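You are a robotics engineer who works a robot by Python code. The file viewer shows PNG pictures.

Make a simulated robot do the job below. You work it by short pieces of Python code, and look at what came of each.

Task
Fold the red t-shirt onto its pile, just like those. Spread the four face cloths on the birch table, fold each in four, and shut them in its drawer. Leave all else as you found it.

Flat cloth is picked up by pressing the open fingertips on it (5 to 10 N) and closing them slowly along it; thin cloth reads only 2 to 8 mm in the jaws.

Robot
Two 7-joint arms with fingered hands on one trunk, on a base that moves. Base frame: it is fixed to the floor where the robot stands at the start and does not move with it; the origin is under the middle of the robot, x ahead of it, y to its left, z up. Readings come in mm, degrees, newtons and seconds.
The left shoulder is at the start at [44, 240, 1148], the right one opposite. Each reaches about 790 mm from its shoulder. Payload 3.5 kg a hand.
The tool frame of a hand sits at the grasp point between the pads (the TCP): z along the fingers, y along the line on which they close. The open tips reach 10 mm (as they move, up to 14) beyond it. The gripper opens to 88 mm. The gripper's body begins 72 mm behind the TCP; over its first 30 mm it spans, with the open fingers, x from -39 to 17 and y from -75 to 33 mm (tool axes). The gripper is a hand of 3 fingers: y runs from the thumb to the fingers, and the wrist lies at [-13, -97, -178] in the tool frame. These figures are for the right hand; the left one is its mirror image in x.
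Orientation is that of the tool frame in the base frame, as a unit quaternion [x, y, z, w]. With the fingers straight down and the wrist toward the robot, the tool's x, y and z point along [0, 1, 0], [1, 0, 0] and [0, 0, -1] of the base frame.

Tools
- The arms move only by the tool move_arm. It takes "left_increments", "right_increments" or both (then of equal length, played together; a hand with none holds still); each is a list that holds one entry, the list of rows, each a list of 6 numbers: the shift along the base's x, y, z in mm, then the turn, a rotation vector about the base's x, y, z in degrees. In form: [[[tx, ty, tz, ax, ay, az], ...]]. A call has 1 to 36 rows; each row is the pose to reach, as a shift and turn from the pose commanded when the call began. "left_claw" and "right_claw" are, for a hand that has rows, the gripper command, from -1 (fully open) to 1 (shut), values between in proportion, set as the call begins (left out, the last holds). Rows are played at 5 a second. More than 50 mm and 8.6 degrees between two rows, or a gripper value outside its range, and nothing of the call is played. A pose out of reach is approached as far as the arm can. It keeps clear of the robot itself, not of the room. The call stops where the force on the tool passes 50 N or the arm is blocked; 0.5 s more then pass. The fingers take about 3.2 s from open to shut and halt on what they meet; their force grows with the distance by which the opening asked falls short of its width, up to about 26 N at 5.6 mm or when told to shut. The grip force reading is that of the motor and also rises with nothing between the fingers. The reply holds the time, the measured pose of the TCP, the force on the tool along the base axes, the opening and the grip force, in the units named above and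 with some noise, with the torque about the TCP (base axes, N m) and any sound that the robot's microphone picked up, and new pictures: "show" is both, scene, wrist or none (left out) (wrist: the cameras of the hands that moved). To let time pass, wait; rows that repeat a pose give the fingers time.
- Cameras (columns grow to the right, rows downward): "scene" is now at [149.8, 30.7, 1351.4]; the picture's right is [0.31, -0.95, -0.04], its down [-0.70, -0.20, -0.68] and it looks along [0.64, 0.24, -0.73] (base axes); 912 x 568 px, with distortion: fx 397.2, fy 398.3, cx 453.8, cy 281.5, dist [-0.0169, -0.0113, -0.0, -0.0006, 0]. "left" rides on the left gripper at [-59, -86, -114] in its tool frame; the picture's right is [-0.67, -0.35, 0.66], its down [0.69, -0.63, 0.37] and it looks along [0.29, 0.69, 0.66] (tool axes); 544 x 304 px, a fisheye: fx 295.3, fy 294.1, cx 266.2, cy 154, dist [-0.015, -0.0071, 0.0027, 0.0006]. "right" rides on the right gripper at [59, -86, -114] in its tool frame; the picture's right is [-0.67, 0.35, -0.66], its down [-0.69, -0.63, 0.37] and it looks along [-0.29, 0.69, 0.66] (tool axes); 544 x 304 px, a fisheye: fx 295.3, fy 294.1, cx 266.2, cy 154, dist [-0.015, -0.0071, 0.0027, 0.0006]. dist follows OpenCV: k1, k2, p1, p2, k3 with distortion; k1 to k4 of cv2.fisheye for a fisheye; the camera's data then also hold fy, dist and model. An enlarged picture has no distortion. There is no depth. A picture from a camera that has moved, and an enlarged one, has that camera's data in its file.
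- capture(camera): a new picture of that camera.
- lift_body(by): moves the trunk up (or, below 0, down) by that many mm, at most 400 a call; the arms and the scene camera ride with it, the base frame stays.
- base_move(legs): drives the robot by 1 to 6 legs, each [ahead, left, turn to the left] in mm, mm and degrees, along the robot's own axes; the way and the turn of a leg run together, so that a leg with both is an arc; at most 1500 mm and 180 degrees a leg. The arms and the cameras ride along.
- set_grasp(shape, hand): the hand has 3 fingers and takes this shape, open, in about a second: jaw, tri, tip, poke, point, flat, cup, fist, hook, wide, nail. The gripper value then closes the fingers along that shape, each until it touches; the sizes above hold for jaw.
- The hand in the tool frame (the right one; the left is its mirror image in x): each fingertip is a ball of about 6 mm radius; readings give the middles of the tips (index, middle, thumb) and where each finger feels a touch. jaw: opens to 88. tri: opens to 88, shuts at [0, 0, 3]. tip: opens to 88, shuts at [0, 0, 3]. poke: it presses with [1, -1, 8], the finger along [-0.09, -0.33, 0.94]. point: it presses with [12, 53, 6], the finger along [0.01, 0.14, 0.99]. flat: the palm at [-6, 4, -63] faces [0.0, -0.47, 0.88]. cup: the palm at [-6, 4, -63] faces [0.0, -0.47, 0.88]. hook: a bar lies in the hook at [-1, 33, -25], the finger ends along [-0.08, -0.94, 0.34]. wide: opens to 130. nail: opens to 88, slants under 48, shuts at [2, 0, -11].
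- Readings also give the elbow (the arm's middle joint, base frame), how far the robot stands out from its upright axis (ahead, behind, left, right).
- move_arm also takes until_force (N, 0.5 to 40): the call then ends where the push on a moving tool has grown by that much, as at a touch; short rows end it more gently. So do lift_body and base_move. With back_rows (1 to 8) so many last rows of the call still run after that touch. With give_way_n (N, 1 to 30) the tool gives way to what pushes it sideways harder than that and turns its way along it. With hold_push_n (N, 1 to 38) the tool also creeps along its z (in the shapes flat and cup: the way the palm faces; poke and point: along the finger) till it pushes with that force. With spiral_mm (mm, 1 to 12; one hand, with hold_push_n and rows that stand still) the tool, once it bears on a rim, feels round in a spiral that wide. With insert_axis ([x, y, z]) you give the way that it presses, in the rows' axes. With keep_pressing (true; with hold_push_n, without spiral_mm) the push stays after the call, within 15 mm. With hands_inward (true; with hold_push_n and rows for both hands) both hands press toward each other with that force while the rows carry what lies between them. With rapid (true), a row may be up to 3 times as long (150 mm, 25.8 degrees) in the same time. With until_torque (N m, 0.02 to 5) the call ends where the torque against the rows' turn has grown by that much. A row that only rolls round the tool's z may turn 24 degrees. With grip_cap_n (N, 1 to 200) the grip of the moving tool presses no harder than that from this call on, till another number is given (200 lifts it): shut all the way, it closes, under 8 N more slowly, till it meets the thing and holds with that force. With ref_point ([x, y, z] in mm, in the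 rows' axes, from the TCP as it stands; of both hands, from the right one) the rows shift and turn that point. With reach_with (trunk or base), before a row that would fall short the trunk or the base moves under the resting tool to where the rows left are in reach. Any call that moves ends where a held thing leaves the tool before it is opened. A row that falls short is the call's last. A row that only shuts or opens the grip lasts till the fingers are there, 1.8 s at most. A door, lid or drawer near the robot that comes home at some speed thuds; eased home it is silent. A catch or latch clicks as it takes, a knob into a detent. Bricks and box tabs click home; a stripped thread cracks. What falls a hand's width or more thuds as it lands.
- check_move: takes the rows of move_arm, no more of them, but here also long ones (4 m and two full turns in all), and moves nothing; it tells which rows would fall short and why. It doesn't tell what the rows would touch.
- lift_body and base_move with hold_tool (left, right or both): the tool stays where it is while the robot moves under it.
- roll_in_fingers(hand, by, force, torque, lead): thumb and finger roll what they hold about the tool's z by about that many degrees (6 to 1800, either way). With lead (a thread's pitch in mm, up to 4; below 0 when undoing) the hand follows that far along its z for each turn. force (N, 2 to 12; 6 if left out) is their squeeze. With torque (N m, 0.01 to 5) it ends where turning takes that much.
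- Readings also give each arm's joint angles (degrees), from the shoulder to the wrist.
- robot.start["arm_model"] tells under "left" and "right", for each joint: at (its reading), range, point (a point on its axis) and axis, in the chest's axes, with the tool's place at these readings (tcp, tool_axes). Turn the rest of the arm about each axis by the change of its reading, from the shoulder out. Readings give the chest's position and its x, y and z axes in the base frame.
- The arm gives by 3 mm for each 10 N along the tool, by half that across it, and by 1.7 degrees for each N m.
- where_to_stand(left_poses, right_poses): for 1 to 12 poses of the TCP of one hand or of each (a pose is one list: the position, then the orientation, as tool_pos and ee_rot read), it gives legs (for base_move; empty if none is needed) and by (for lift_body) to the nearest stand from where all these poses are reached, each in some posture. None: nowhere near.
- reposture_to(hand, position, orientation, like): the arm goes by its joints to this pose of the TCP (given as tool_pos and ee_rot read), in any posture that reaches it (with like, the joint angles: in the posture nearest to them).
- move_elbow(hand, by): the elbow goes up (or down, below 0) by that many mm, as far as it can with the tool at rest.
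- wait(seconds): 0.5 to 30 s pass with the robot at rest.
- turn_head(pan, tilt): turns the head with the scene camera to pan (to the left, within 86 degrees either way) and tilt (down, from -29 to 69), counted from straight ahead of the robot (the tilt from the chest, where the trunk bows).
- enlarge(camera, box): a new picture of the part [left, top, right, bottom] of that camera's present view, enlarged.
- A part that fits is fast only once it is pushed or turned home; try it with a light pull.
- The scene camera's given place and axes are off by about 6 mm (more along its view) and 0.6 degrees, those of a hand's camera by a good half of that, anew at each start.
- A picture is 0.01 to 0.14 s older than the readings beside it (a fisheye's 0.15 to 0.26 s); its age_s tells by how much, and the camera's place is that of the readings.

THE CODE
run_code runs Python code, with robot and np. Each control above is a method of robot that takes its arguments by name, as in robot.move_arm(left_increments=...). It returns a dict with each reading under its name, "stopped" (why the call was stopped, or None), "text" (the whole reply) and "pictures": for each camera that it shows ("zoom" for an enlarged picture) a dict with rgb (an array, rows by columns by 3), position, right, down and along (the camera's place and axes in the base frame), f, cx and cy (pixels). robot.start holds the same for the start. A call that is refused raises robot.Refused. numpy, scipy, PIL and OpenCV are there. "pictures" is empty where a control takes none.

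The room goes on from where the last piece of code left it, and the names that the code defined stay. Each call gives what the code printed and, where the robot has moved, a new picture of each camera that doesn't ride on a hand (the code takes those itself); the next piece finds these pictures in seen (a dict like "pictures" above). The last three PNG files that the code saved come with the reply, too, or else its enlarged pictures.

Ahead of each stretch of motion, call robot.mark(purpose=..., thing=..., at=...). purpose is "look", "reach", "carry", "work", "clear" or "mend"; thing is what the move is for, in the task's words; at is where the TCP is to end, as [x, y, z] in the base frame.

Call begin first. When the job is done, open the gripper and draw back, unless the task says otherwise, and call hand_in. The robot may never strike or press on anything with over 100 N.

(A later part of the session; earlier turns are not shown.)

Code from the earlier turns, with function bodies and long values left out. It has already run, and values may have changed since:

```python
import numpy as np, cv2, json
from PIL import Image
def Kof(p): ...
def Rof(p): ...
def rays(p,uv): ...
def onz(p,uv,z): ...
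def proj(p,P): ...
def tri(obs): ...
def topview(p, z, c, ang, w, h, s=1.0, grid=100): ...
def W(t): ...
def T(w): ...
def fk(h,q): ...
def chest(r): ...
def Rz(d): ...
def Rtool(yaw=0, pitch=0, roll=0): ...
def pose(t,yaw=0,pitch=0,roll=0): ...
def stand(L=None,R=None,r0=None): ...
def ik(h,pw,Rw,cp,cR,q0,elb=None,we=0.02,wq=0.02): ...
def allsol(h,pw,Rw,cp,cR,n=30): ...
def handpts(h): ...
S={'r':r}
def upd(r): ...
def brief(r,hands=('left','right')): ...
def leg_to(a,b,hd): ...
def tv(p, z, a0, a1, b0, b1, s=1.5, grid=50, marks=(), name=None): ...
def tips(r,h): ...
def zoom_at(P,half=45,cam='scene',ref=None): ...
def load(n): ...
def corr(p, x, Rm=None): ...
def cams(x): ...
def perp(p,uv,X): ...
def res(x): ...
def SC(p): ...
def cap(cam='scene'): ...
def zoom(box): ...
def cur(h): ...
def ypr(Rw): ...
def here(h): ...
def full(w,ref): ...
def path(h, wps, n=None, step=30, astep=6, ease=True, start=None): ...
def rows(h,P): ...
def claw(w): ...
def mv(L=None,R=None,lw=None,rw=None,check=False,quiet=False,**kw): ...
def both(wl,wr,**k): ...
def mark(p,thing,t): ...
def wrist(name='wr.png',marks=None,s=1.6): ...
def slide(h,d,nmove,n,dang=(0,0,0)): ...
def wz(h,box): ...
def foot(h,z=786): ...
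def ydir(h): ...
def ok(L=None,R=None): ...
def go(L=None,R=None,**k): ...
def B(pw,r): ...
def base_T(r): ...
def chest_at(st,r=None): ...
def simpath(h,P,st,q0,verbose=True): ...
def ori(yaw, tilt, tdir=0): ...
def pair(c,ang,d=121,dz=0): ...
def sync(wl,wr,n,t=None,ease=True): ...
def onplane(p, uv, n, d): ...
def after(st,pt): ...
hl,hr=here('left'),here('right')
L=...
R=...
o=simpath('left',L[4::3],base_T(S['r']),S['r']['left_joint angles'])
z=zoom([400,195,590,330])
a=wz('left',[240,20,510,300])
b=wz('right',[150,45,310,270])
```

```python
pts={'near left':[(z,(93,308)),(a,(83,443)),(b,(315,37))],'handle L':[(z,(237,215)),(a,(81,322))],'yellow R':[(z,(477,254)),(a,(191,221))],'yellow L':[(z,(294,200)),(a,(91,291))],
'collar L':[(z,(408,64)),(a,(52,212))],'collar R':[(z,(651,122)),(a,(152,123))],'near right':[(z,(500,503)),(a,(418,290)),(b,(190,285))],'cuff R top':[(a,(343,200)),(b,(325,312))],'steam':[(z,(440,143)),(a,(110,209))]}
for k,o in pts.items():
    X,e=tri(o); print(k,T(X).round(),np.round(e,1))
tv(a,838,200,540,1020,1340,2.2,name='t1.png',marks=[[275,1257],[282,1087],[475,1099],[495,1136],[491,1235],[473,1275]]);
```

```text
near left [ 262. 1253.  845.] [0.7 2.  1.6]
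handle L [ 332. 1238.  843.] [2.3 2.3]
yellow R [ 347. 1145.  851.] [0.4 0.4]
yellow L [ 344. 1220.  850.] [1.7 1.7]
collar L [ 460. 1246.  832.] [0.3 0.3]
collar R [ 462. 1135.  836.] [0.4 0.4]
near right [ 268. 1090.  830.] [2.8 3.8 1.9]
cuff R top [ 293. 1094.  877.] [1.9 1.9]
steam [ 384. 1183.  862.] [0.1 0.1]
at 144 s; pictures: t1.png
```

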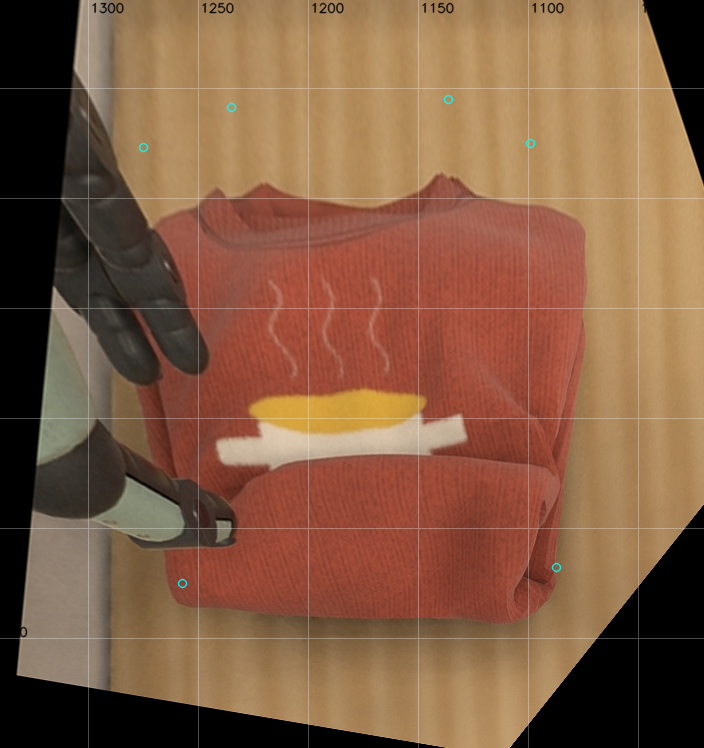

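```python
mark('work','the folded red t-shirt (square it on the pile)',[455,1187,836])
L,R=sync([[370,1192,905]+ori(14,4,8),[424,1187,868]+ori(14,0,8),[426,1187,838]+ori(14,0,8)],[[215,990,925]+ori(72,26,4),[200,950,930]+ori(66,22,4),[190,930,930]+ori(62,20,4)],11,t=[0,3.5,7,10.5])
r=go(L,R,lw=14)
w=wrist()
```

```text
t 147.1 stopped None
left T [ 426.1 1186.3  838.6] F [-0.2 -0.4  2.2] w 16.2 gf 0.1 q [ 82.  27. -21.  50.  55. -86.  44.] elb [  45. 1179.  954.]
right T [189.5 930.7 930. ] F [ 1.3  0.7 -1.2] w 36.9 gf 0.1 q [101.  50. -66. 132.  78. -95.  85.] elb [ 210.  572. 1070.]
base [-269.  800.    0.] 15.8 chest [-209.  818. 1039.] out [820.0, 260.0, 350.0, 410.0]
  > ["left joints allow a turn about the tool's z of: [40.0, -40.0]", "right joints allow a turn about the tool's z of: [50.0, -140.0]"]
at 147 s; pictures: scene, wr.png
```

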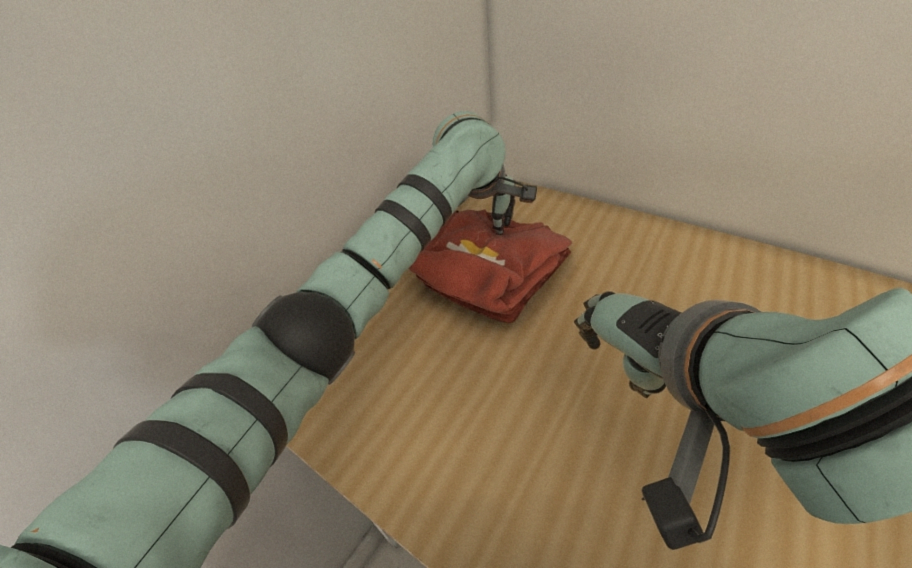

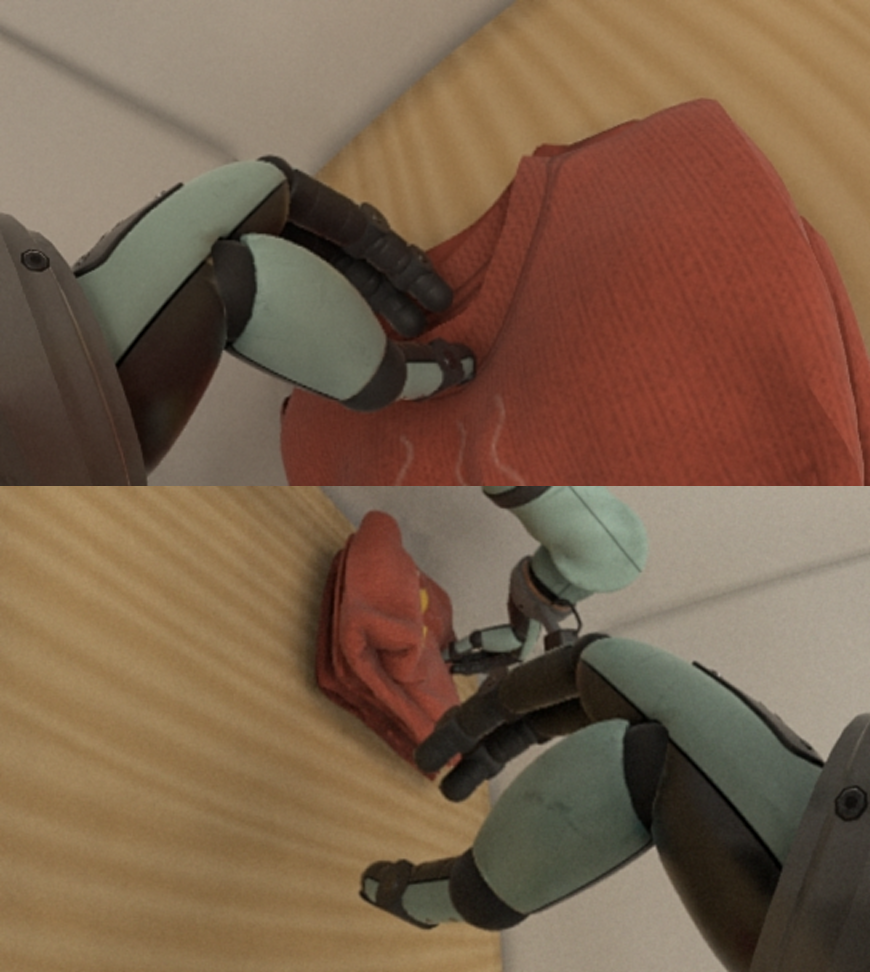

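```python
z0=zoom([400,195,590,330]); Image.fromarray(z0['rgb']).save('z0.png')
r=go(path('left',[[428,1187,836.5],[454,1187,835]],n=7))
z=zoom([400,195,590,330]); Image.fromarray(z['rgb']).save('z.png')
w=wrist()
```

```text
t 149.5 stopped None
left T [ 454.4 1187.5  833.3] F [1.2 0.  0.9] w 14.0 gf 0.1 q [ 92.  22. -23.  29.  52. -74.  34.] elb [  67. 1147.  994.]
base [-269.  800.    0.] 15.8 chest [-209.  818. 1039.] out [850.0, 260.0, 310.0, 410.0]
  > ["left joints allow a turn about the tool's z of: [10.0, -20.0]"]
at 150 s; pictures: scene, z0.png, z.png, wr.png
```

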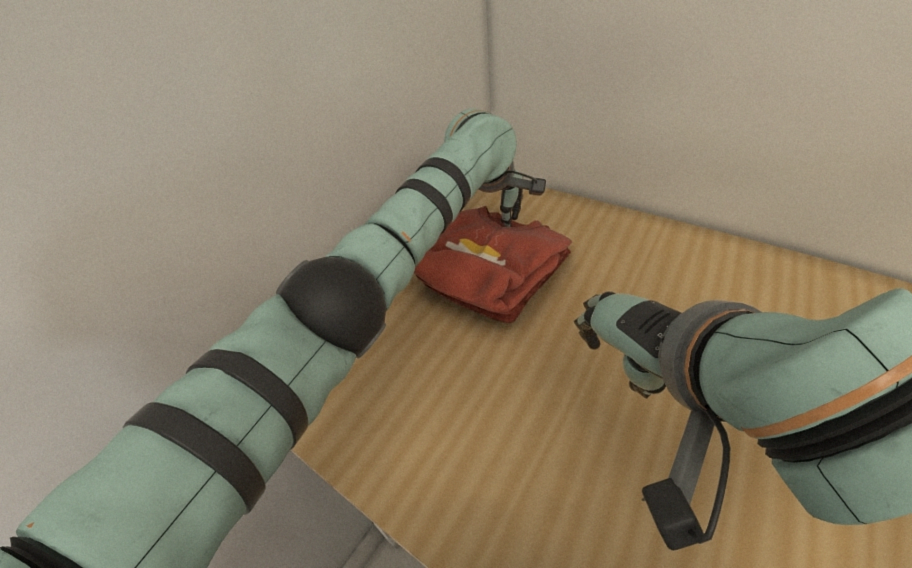

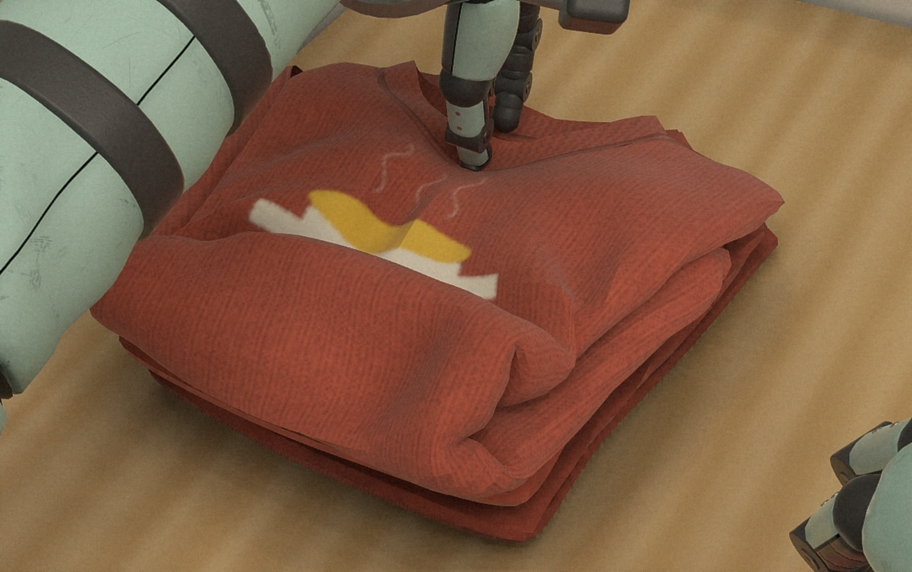

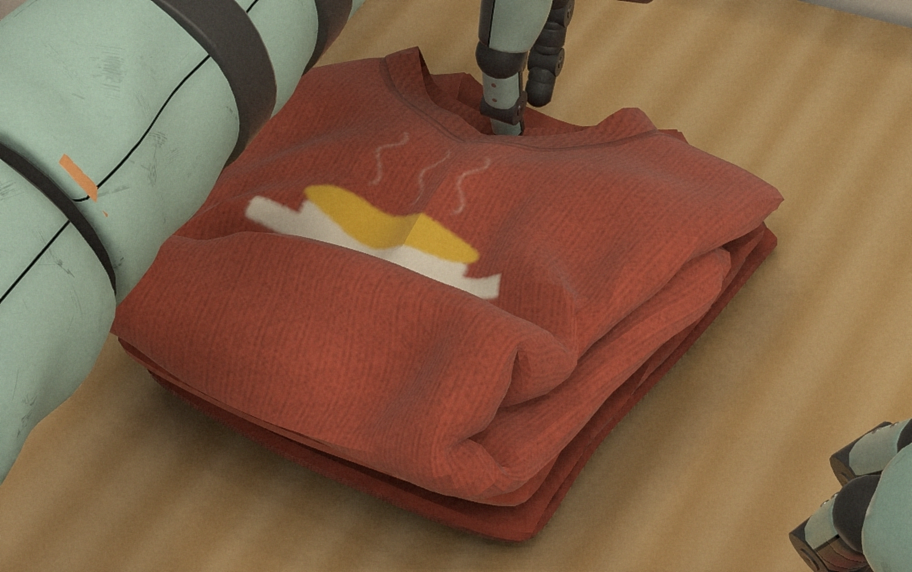

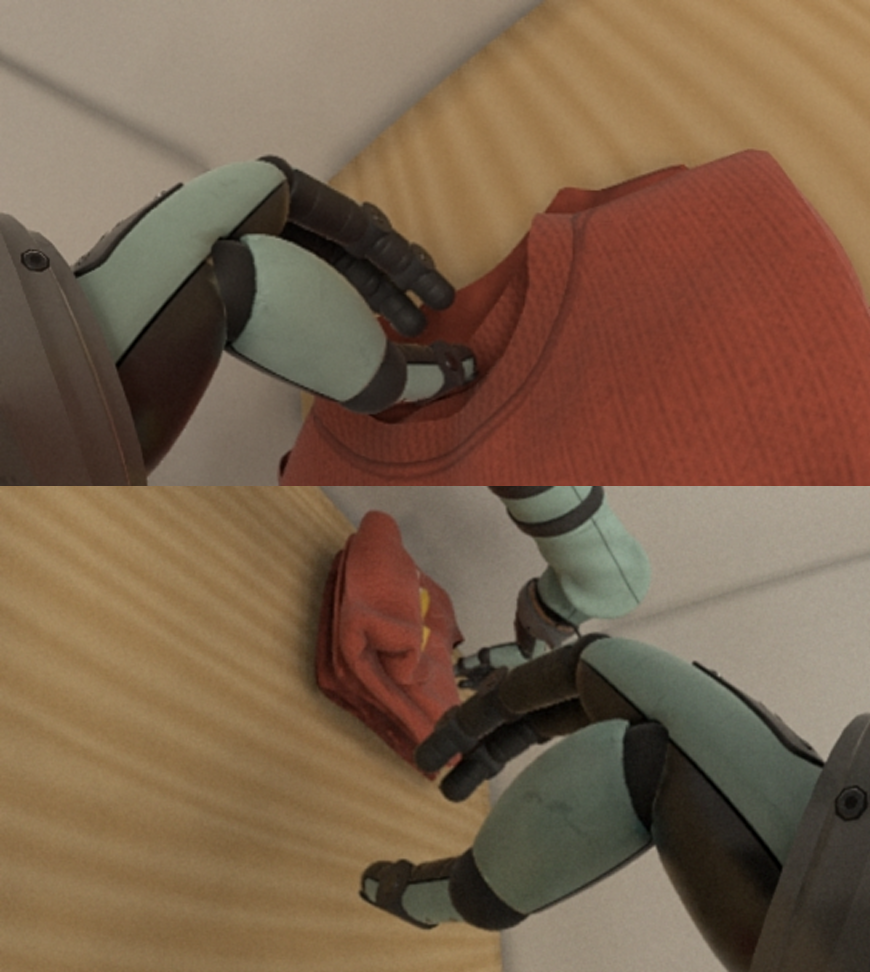

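```python
r=go(path('left',[[450,1187,868],[415,1185,878],[388,1183,866],[386,1183,840]],n=9),quiet=True)
r=mv(np.array([here('left')]*3),hold_push_n=4)
z0=zoom([400,195,590,330]); Image.fromarray(z0['rgb']).save('z0.png')
r=mv(slide('left',[16,0,0],5,5),hold_push_n=4)
z=zoom([400,195,590,330]); Image.fromarray(z['rgb']).save('z.png')
w=wrist()
```

```text
> ["left joints allow a turn about the tool's z of: [60.0, -70.0]"]
t 152.9 stopped None
left T [ 383.8 1183.2  840.6] F [0.9 0.7 2.5] w 14.8 gf 0.0 q [ 74.  30. -19.  70.  59. -98.  53.] elb [  17. 1205.  919.]
base [-269.  800.    0.] 15.8 chest [-210.  818. 1039.] out [780.0, 260.0, 380.0, 410.0]
  > ["left joints allow a turn about the tool's z of: [60.0, -70.0]"]
t 154.4 stopped None
left T [ 398.8 1183.6  839.6] F [-2.4  0.2  2.3] w 13.7 gf 0.1 q [ 76.  29. -20.  63.  57. -94.  50.] elb [  28. 1196.  930.]
base [-269.  800.    0.] 15.8 chest [-210.  818. 1039.] out [790.0, 260.0, 370.0, 410.0]
  > ["left joints allow a turn about the tool's z of: [50.0, -60.0]"]
at 155 s; pictures: scene, z0.png, z.png, wr.png
```

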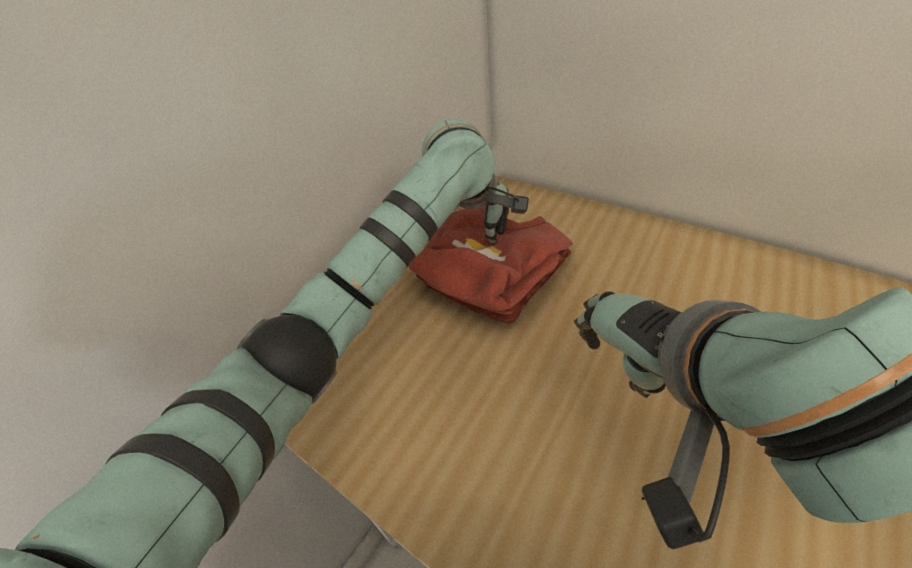

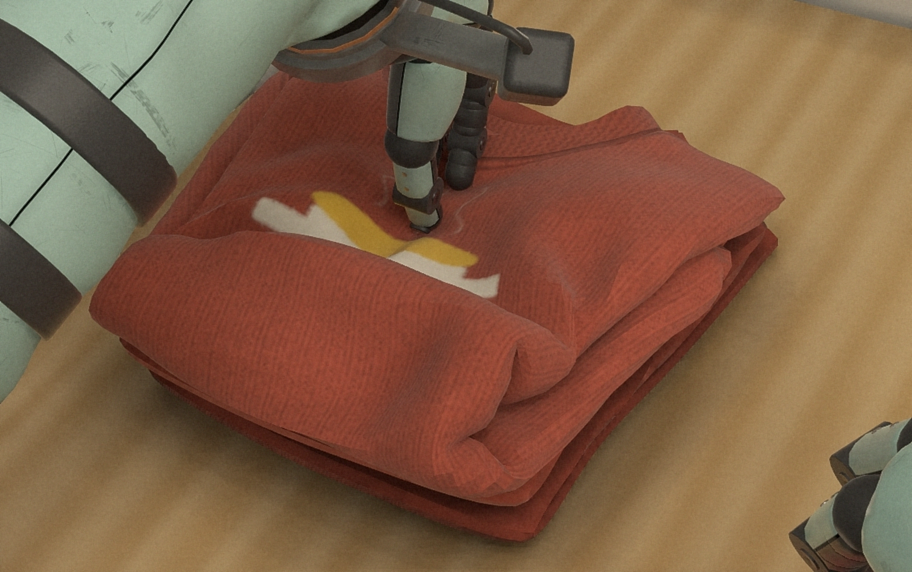

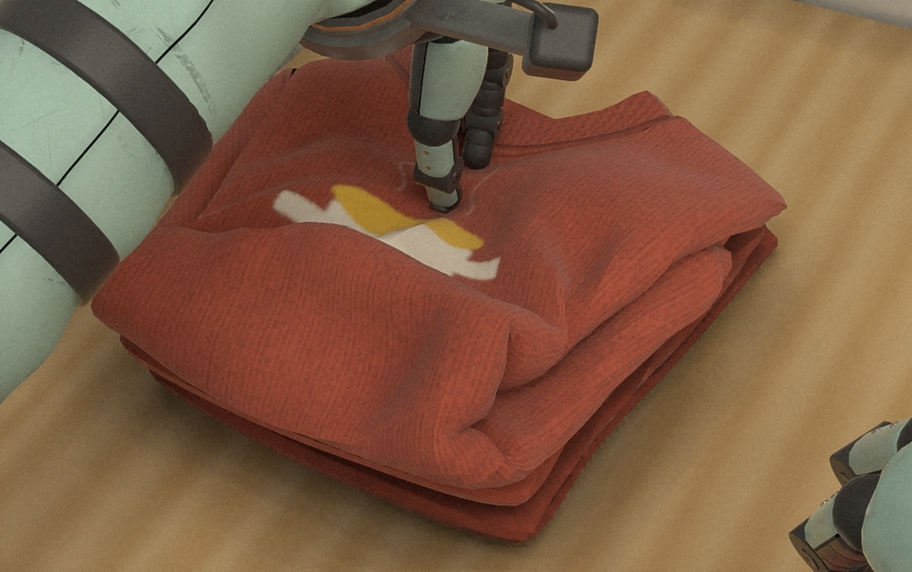

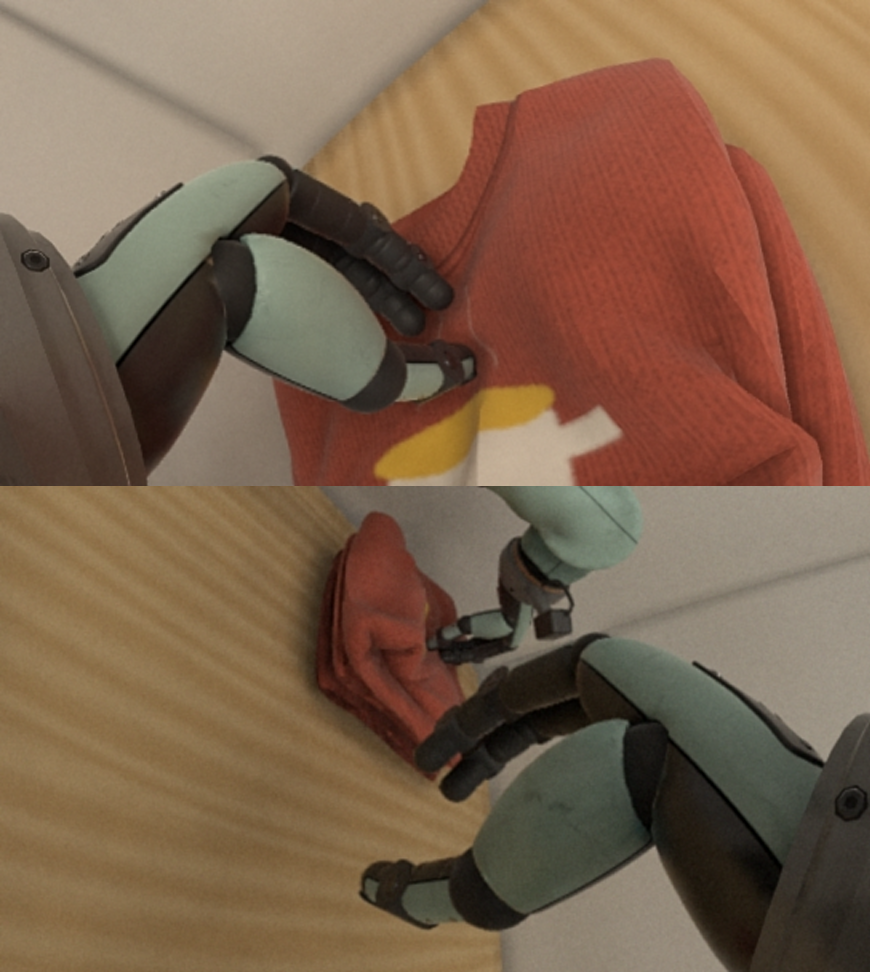

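```python
mark('work','the folded red t-shirt (unroll the fold end)',[240,1205,865])
L,R=sync([[396,1186,872]+ori(14,0,8),[365,1200,885]+ori(14,0,8),[345,1210,872]+ori(14,0,8)],[[240,1010,925]+ori(58,20,20),[315,1095,905]+ori(52,18,30),[340,1115,878]+ori(50,18,30)],11,t=[0,3.5,7,10.5])
st=base_T(S['r'])
simpath('left',np.array([L[-1],[290,1208,864]+ori(14,-6,8),[238,1205,858]+ori(14,-14,8)]),st,S['r']['left_joint angles'])
simpath('right',np.array([R[5],R[-1],[235,1115,858]+ori(50,10,30)]),st,S['r']['right_joint angles'])
mv(L,R,check=True)
```

```text
left [ 345. 1210.  872.   14.    0.    0.] err 0.0 0.0 q [  70.   36.  -15.   80.   67. -106.   56.] elb [  -4. 1234.  916.] wrist [ 248. 1199. 1050.]
left [ 290. 1208.  864.   14.   -6.    1.] err 0.0 0.0 q [  65.   41.  -15.   90.   79. -119.   67.] elb [ -30. 1257.  907.] wrist [ 212. 1200. 1051.]
left [ 238. 1205.  858.   14.  -14.    1.] err 0.0 0.0 q [  63.   48.  -19.   97.   95. -128.   79.] elb [ -53. 1284.  920.] wrist [ 186. 1200. 1054.]
right [ 295. 1075.  913.   55.   16.   -8.] err 0.1 0.0 q [101.  29. -68.  89.  63. -73.  71.] elb [ 207.  678. 1033.] wrist [ 202.  965. 1056.]
right [ 340. 1115.  878.   51.   17.   -6.] err 0.0 0.0 q [100.  19. -69.  68.  59. -62.  64.] elb [ 191.  725. 1016.] wrist [ 243. 1007. 1020.]
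right [ 235. 1115.  858.   50.    9.   -3.] err 0.0 0.0 q [101.  18. -72.  83.  66. -79.  81.] elb [ 188.  732. 1015.] wrist [ 157. 1018. 1018.]
every row is in reach
at 155 s; pictures: scene
```

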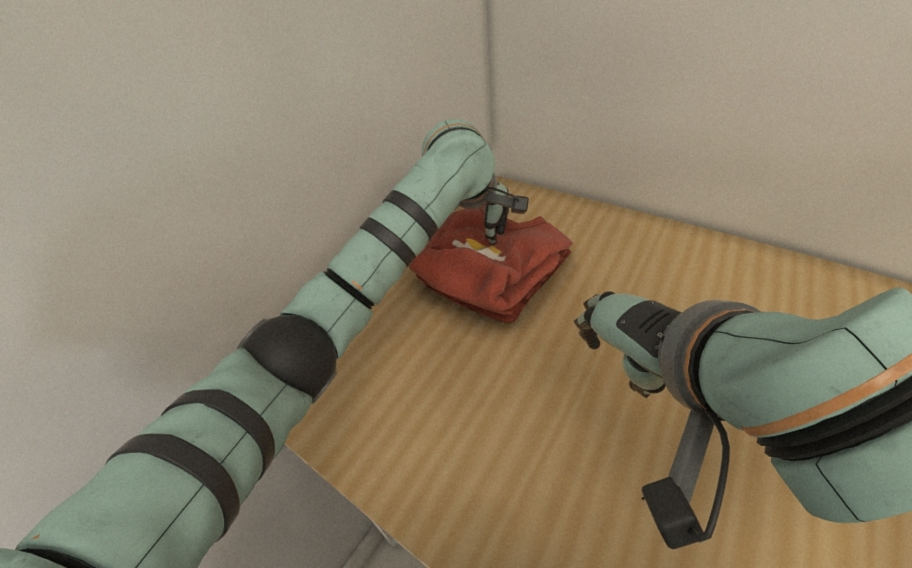

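```python
r=go(L,R,lw=14,rw=14)
z=zoom([400,195,590,330]); Image.fromarray(z['rgb']).save('z.png')
w=wrist()
```

```text
t 157.9 stopped None
left T [ 347.7 1209.4  870.1] F [ 0.2 -3.1 -1. ] w 13.9 gf 0.0 q [  70.   35.  -14.   80.   66. -108.   57.] elb [  -4. 1232.  914.]
right T [ 340.7 1115.6  877.8] F [-0.2 -0.5 -1.9] w 13.9 gf 0.1 q [ 99.  19. -66.  70.  58. -65.  63.] elb [ 190.  723. 1010.]
base [-269.  800.    0.] 15.8 chest [-209.  819. 1039.] out [750.0, 260.0, 420.0, 300.0]
  > ["left joints allow a turn about the tool's z of: [80.0, -90.0]", "right joints allow a turn about the tool's z of: [50.0, -60.0]"]
at 158 s; pictures: scene, z.png, wr.png
```

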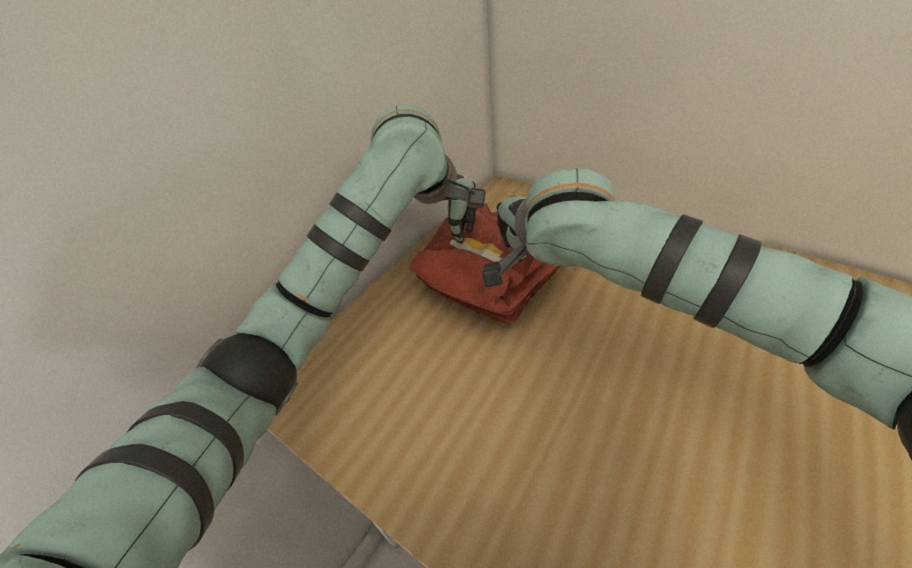

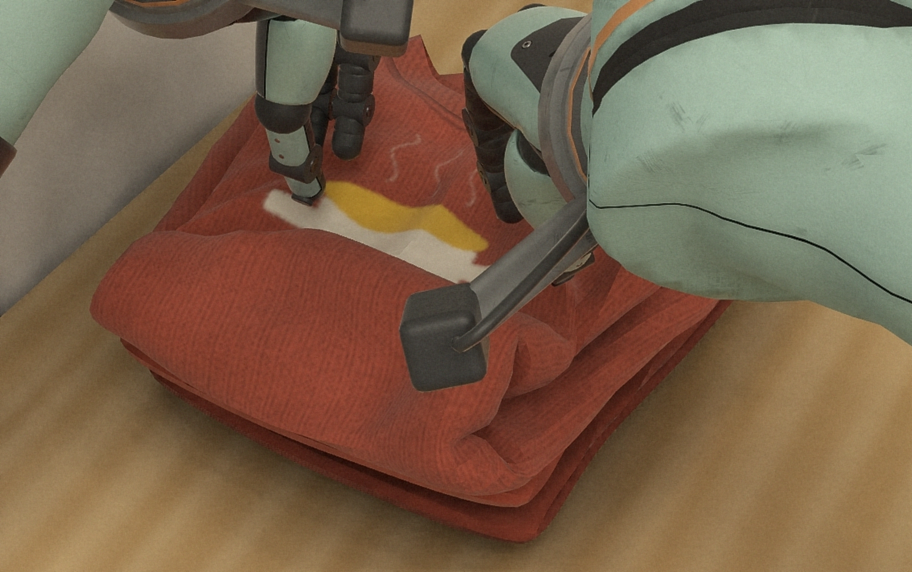

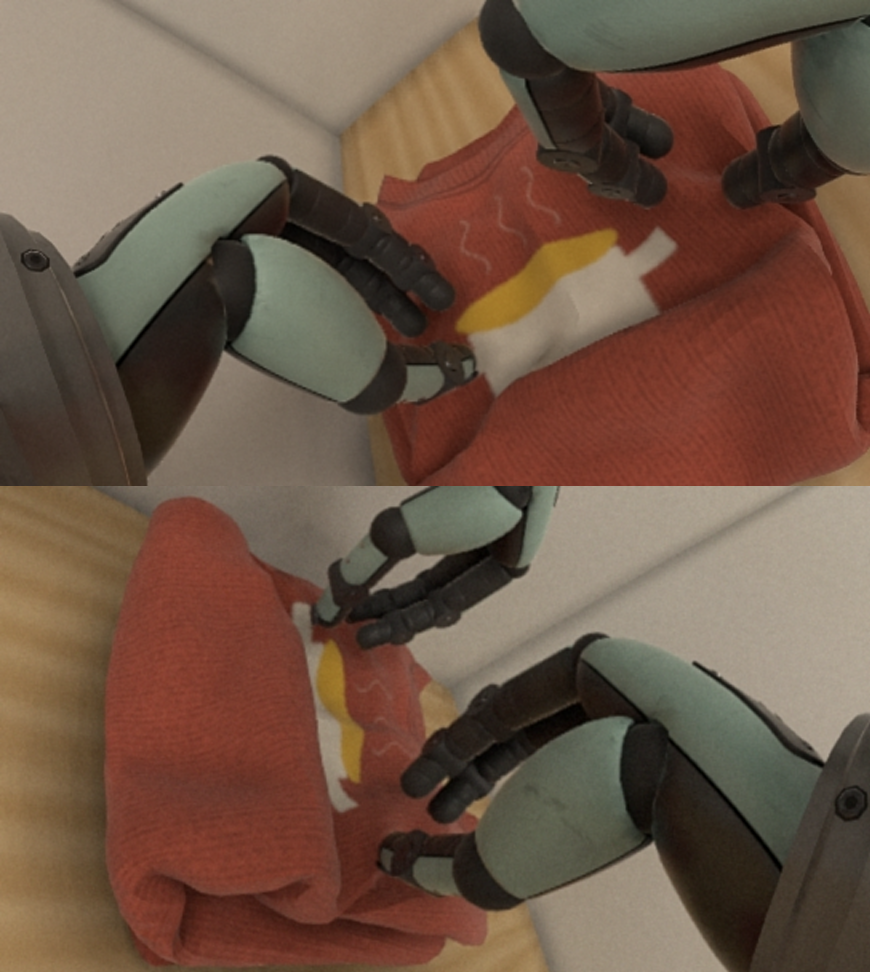

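```python
L,R=sync([[338,1209,861]+ori(14,0,8),[292,1208,862]+ori(14,-4,8)],[[333,1118,864]+ori(50,14,30),[290,1118,863]+ori(50,10,30)],7,t=[0,2,6.5])
r=go(L,R)
w=wrist('wr0.png')
b=base_T(r); l=leg_to(b[0]-62,b[1],b[2]); r=upd(robot.base_move(legs=[l])); brief(r)
z=zoom([380,170,600,325]); Image.fromarray(z['rgb']).save('z.png')
w=wrist()
```

```text
t 159.7 stopped None
left T [ 292.1 1208.1  862.3] F [0.8 0.9 0.4] w 13.9 gf 0.0 q [  63.   39.  -12.   93.   76. -120.   66.] elb [ -34. 1251.  895.]
right T [ 289.7 1117.1  862.8] F [ 2.4 -0.  -1. ] w 13.9 gf 0.1 q [100.  18. -67.  74.  66. -73.  69.] elb [ 187.  731. 1011.]
base [-269.  800.    0.] 15.8 chest [-209.  819. 1039.] out [700.0, 260.0, 440.0, 300.0]
  > ["left joints allow a turn about the tool's z of: [100.0, -50.0]", "right joints allow a turn about the tool's z of: [40.0, -70.0]"]
t 161.6 stopped None
left T [ 230.8 1207.9  861.9] F [ 0.3 -0.3 -0.9] w 13.9 gf 0.0 q [  63.   39.  -12.   92.   76. -119.   66.] elb [ -95. 1251.  895.]
right T [ 228.4 1116.7  862.3] F [-0.9 -0.6 -1.3] w 13.9 gf 0.2 q [100.  18. -67.  74.  66. -73.  68.] elb [ 124.  730. 1011.]
base [-326.  802.    0.] 15.8 chest [-271.  819. 1039.] out [700.0, 240.0, 440.0, 300.0]
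at 162 s; pictures: scene, wr0.png, z.png, wr.png
```

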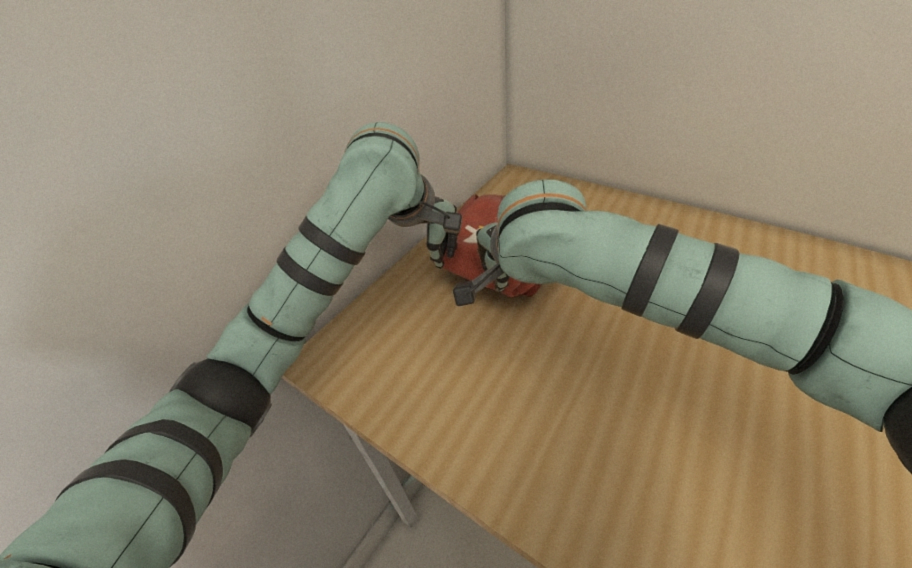

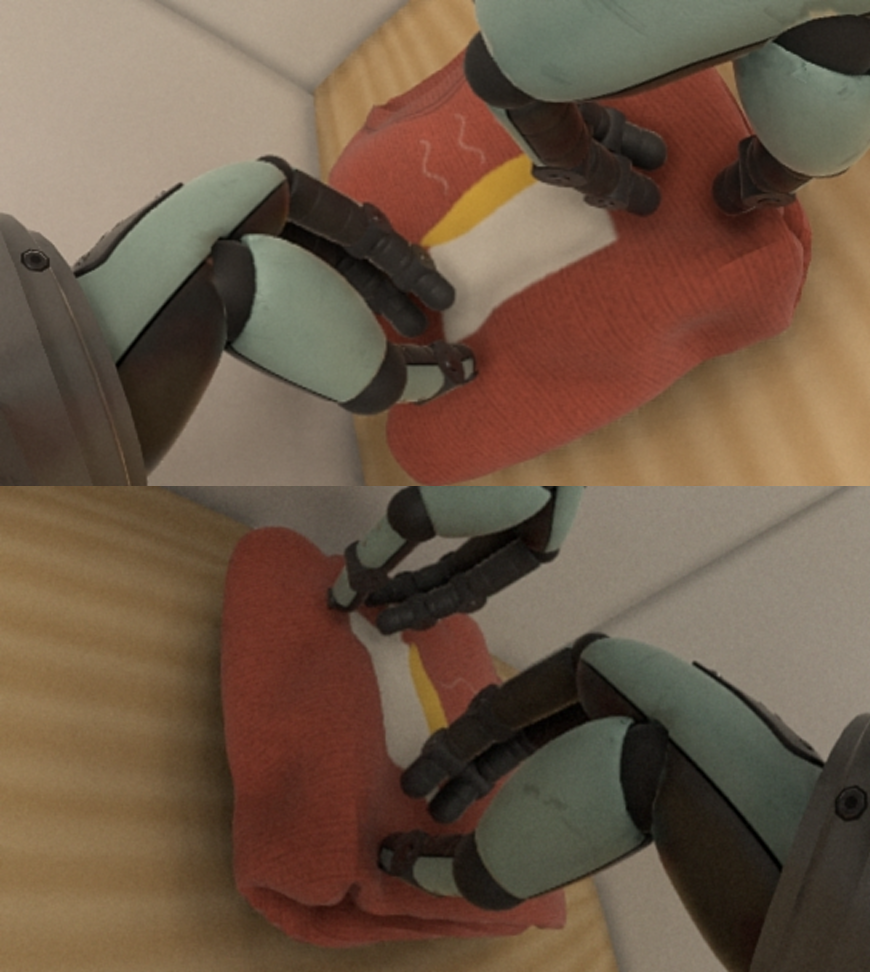

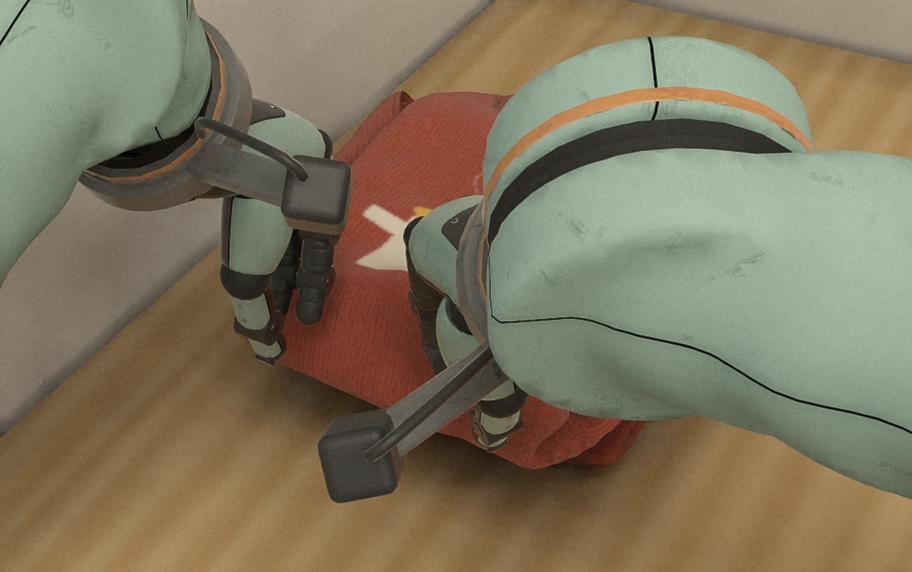

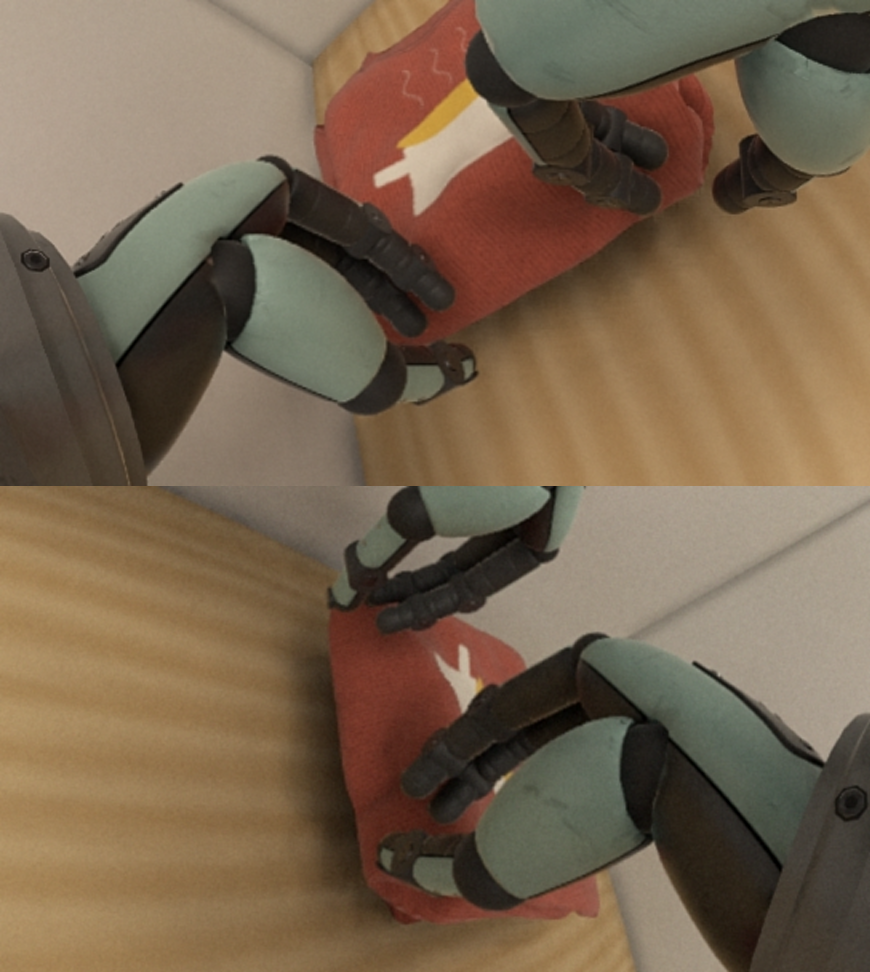

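```python
mark('clear','the folded red t-shirt',[150,900,930])
L,R=sync([[232,1200,900]+ori(14,0,8),[240,1190,925]+ori(14,4,8)],[[205,1060,905]+ori(50,12,30),[130,900,930]+ori(45,12,30)],9,t=[0,3,8])
r=go(L,R)
z=zoom([400,175,600,320]); Image.fromarray(z['rgb']).save('z.png')
a=wz('left',[200,0,500,270]); Image.fromarray(a['rgb']).save('a.png')
b=wz('right',[130,0,330,200]); Image.fromarray(b['rgb']).save('b.png')
```

```text
t 164.6 stopped None
left T [ 240.1 1189.6  925.5] F [-1.   0.3 -0.5] w 13.9 gf 0.0 q [  68.   39.  -12.   97.   76. -122.   71.] elb [ -82. 1251.  916.]
right T [130.  900.3 930.2] F [-0.8  2.  -1.2] w 13.9 gf 0.0 q [ 97.  56. -62. 136.  81. -99. 104.] elb [ 143.  538. 1062.]
base [-326.  802.    0.] 15.8 chest [-271.  818. 1039.] out [700.0, 240.0, 440.0, 440.0]
  > ["left joints allow a turn about the tool's z of: [120.0, -40.0]", "right joints allow a turn about the tool's z of: [40.0, -140.0]"]
at 165 s; pictures: scene, z.png, a.png, b.png
```

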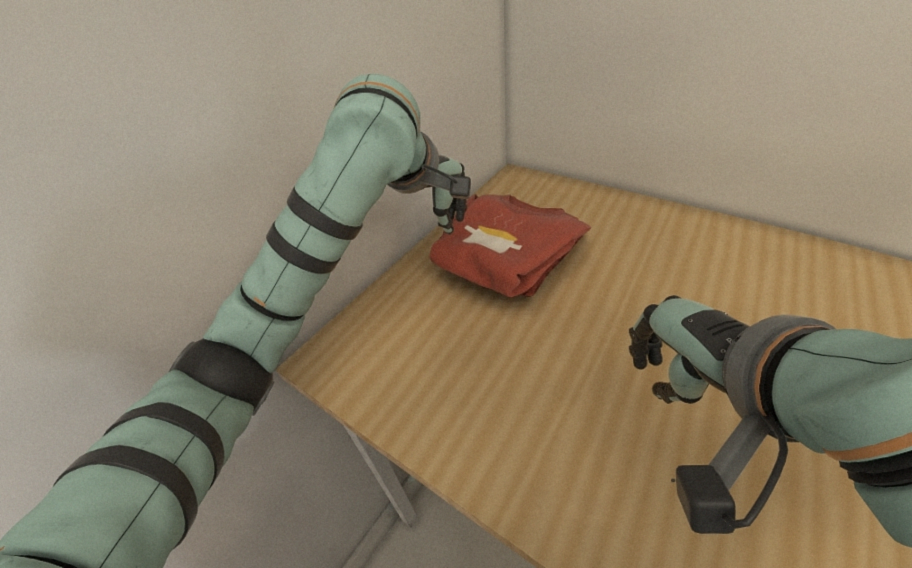

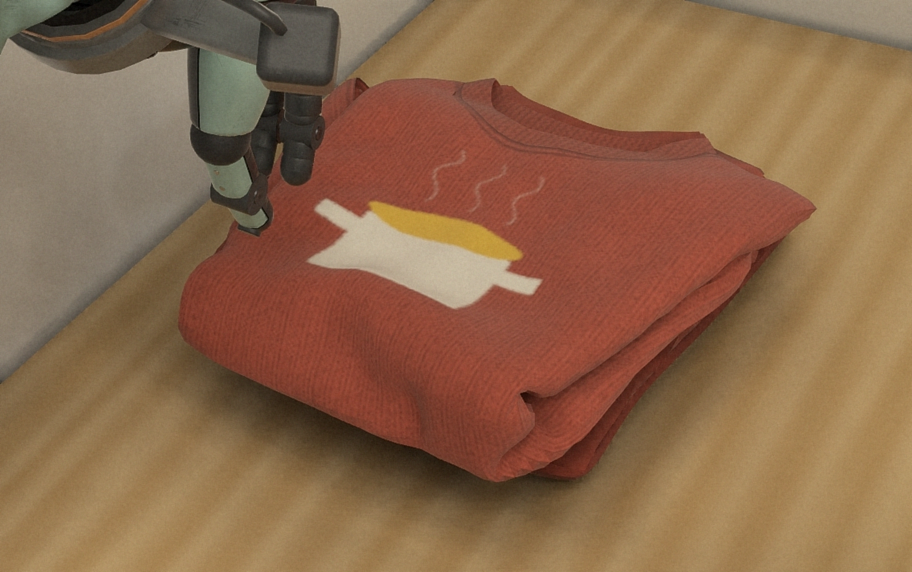

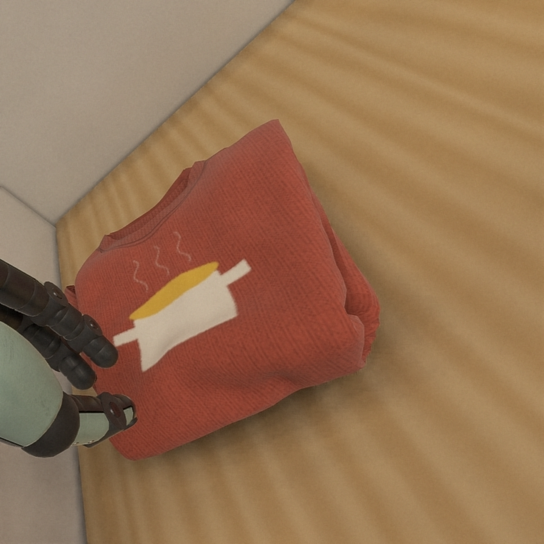

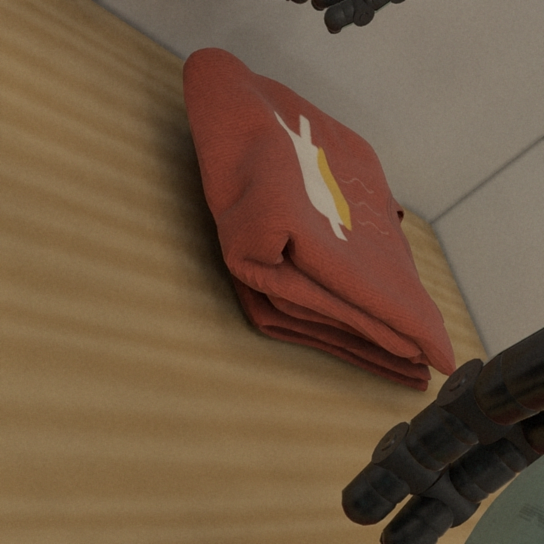

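```python
pts={'near left':[(z,(180,322)),(a,(130,459)),(b,(195,52))],'near right':[(z,(497,482)),(a,(362,368)),(b,(232,270))],'shoulder R':[(z,(816,208)),(a,(277,119)),(b,(452,374))],'collar R':[(z,(703,134)),(a,(196,162))],'collar L':[(z,(495,80)),(a,(105,235))],
'yellow R':[(z,(522,257)),(a,(219,263)),(b,(351,230))],'yellow L':[(z,(368,204)),(a,(130,318)),(b,(320,148))],'pot BL':[(z,(308,262)),(a,(141,372)),(b,(275,112))],'hem R':[(z,(751,256)),(b,(420,356))],'pile NR':[(z,(578,478)),(b,(256,330))]}
for k,o in pts.items():
    X,e=tri(o); print(k,T(X).round(),np.round(e,1))
pile=[[275,1257],[282,1087],[475,1099],[495,1136],[491,1235],[473,1275]]
tv(a,838,180,540,1020,1340,2.2,name='t1.png',marks=pile);tv(z,838,180,540,1020,1340,2.2,name='t0.png',marks=pile);
```

```text
near left [ 244. 1246.  838.] [1.6 1.7 0.7]
near right [ 252. 1108.  811.] [1.3 2.2 3. ]
shoulder R [ 430. 1060.  837.] [1.2 0.5 0.7]
collar R [ 460. 1122.  834.] [1.2 1.2]
collar L [ 460. 1225.  835.] [0.1 0.1]
yellow R [ 331. 1140.  851.] [1.1 0.3 1.1]
yellow L [ 334. 1214.  849.] [1.3 1.3 0.1]
pot BL [ 287. 1213.  852.] [1.4 0.8 0.7]
hem R [ 390. 1068.  836.] [1.6 1.6]
pile NR [ 289. 1092.  787.] [1. 1.]
at 165 s; pictures: t1.png, t0.png
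```

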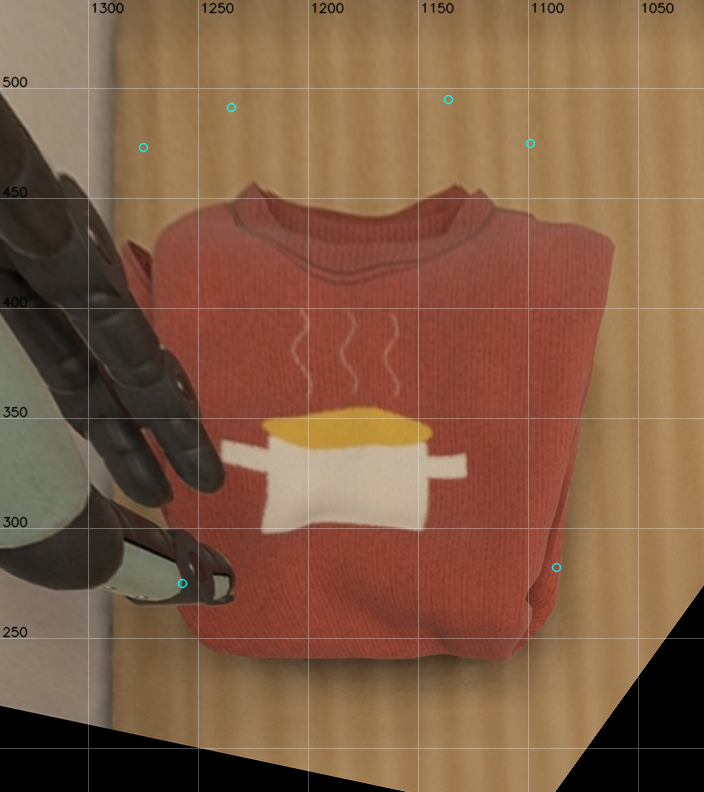

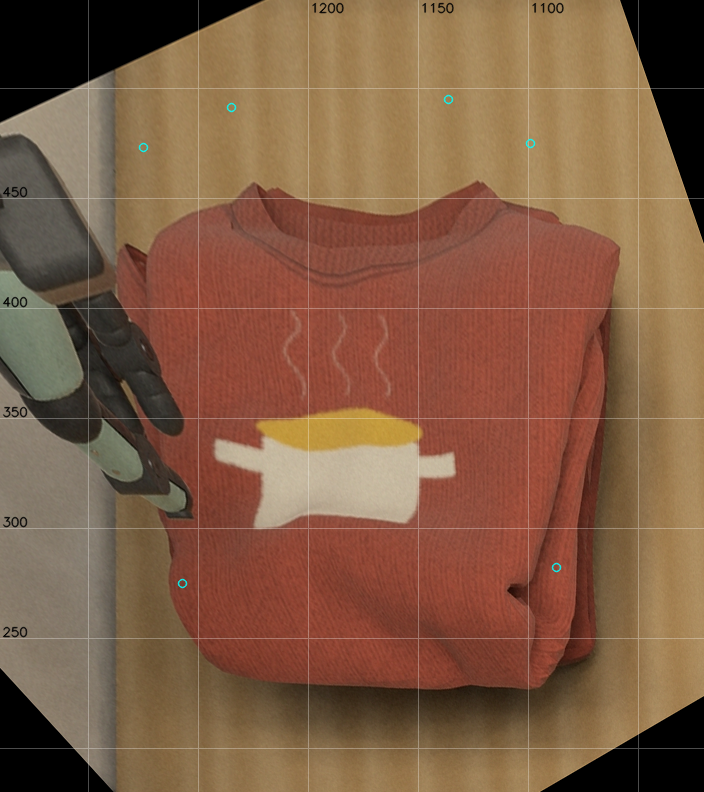

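```python
st=base_T(S['r'])
simpath('left',np.array([[258,1228,880,12,0,0],[262,1230,834,12,0,0],[280,1232,834,12,0,0],[370,1232,950,14,20,0],[440,1232,1055,16,42,-4]]),st,S['r']['left_joint angles'])
simpath('right',np.array([[230,1050,900,30,8,10],[282,1128,875,20,3,18],[282,1128,835,20,3,18],[297,1133,835,20,3,18],[380,1130,960,28,25,14],[445,1128,1070,38,55,5]]),st,S['r']['right_joint angles'])
mv(np.array([[250,1215,900,12,0,0],[258,1228,880,12,0,0],[262,1230,834,12,0,0],[280,1232,834,12,0,0],[370,1232,950,14,20,0],[440,1232,1055,16,42,-4]]),np.array([[230,1050,900,30,8,10],[282,1128,875,20,3,18],[282,1128,835,20,3,18],[297,1133,835,20,3,18],[380,1130,960,28,25,14],[445,1128,1070,38,55,5]]),check=True)
```

```text
left [ 258 1228  880   12    0    0] err 0.0 0.0 q [  66.   39.  -11.   85.   72. -110.   55.] elb [ -84. 1251.  910.] wrist [ 161. 1220. 1058.]
left [ 262 1230  834   12    0    0] err 0.0 0.0 q [  62.   38.  -13.   84.   66. -102.   51.] elb [ -94. 1247.  890.] wrist [ 165. 1222. 1012.]
left [ 280 1232  834   12    0    0] err 0.0 0.0 q [ 65.  37. -14.  78.  64. -99.  48.] elb [ -81. 1240.  899.] wrist [ 183. 1224. 1012.]
left [ 370 1232  950   14   20    0] err 0.0 0.0 q [ 79.  35. -16.  67.  49. -79.  43.] elb [ -37. 1221.  956.] wrist [ 220. 1208. 1084.]
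left [ 440 1232 1055   16   42   -4] err 0.1 0.0 q [ 90.  33. -19.  52.  34. -49.  37.] elb [ -12. 1199. 1004.] wrist [ 250. 1204. 1121.]
right [ 230 1050  900   30    8   10] err 0.1 0.0 q [ 98.  30. -64.  91.  71. -85.  97.] elb [ 148.  667. 1022.] wrist [ 148.  952. 1058.]
right [ 282 1128  875   20    3   18] err 0.1 0.0 q [102.  12. -63.  54.  70. -71.  89.] elb [ 114.  757. 1016.] wrist [ 206. 1029. 1035.]
right [ 282 1128  835   20    3   18] err 0.0 0.0 q [ 98.  11. -65.  53.  66. -67.  88.] elb [110. 758. 996.] wrist [ 206. 1029.  995.]
right [ 297 1133  835   20    3   18] err 0.0 0.0 q [100.   8. -64.  44.  68. -63.  82.] elb [ 102.  772. 1000.] wrist [ 221. 1034.  995.]
right [ 380 1130  960   28   25   14] err 0.1 0.0 q [108.  13. -65.  38.  61. -45.  64.] elb [ 111.  765. 1050.] wrist [ 265. 1006. 1073.]
right [ 445 1128 1070   38   55    5] err 0.1 0.0 q [112.   8. -59.  18.  22.  -9.  62.] elb [  95.  788. 1067.] wrist [ 305.  983. 1092.]
every row is in reach
at 165 s; pictures: scene
```

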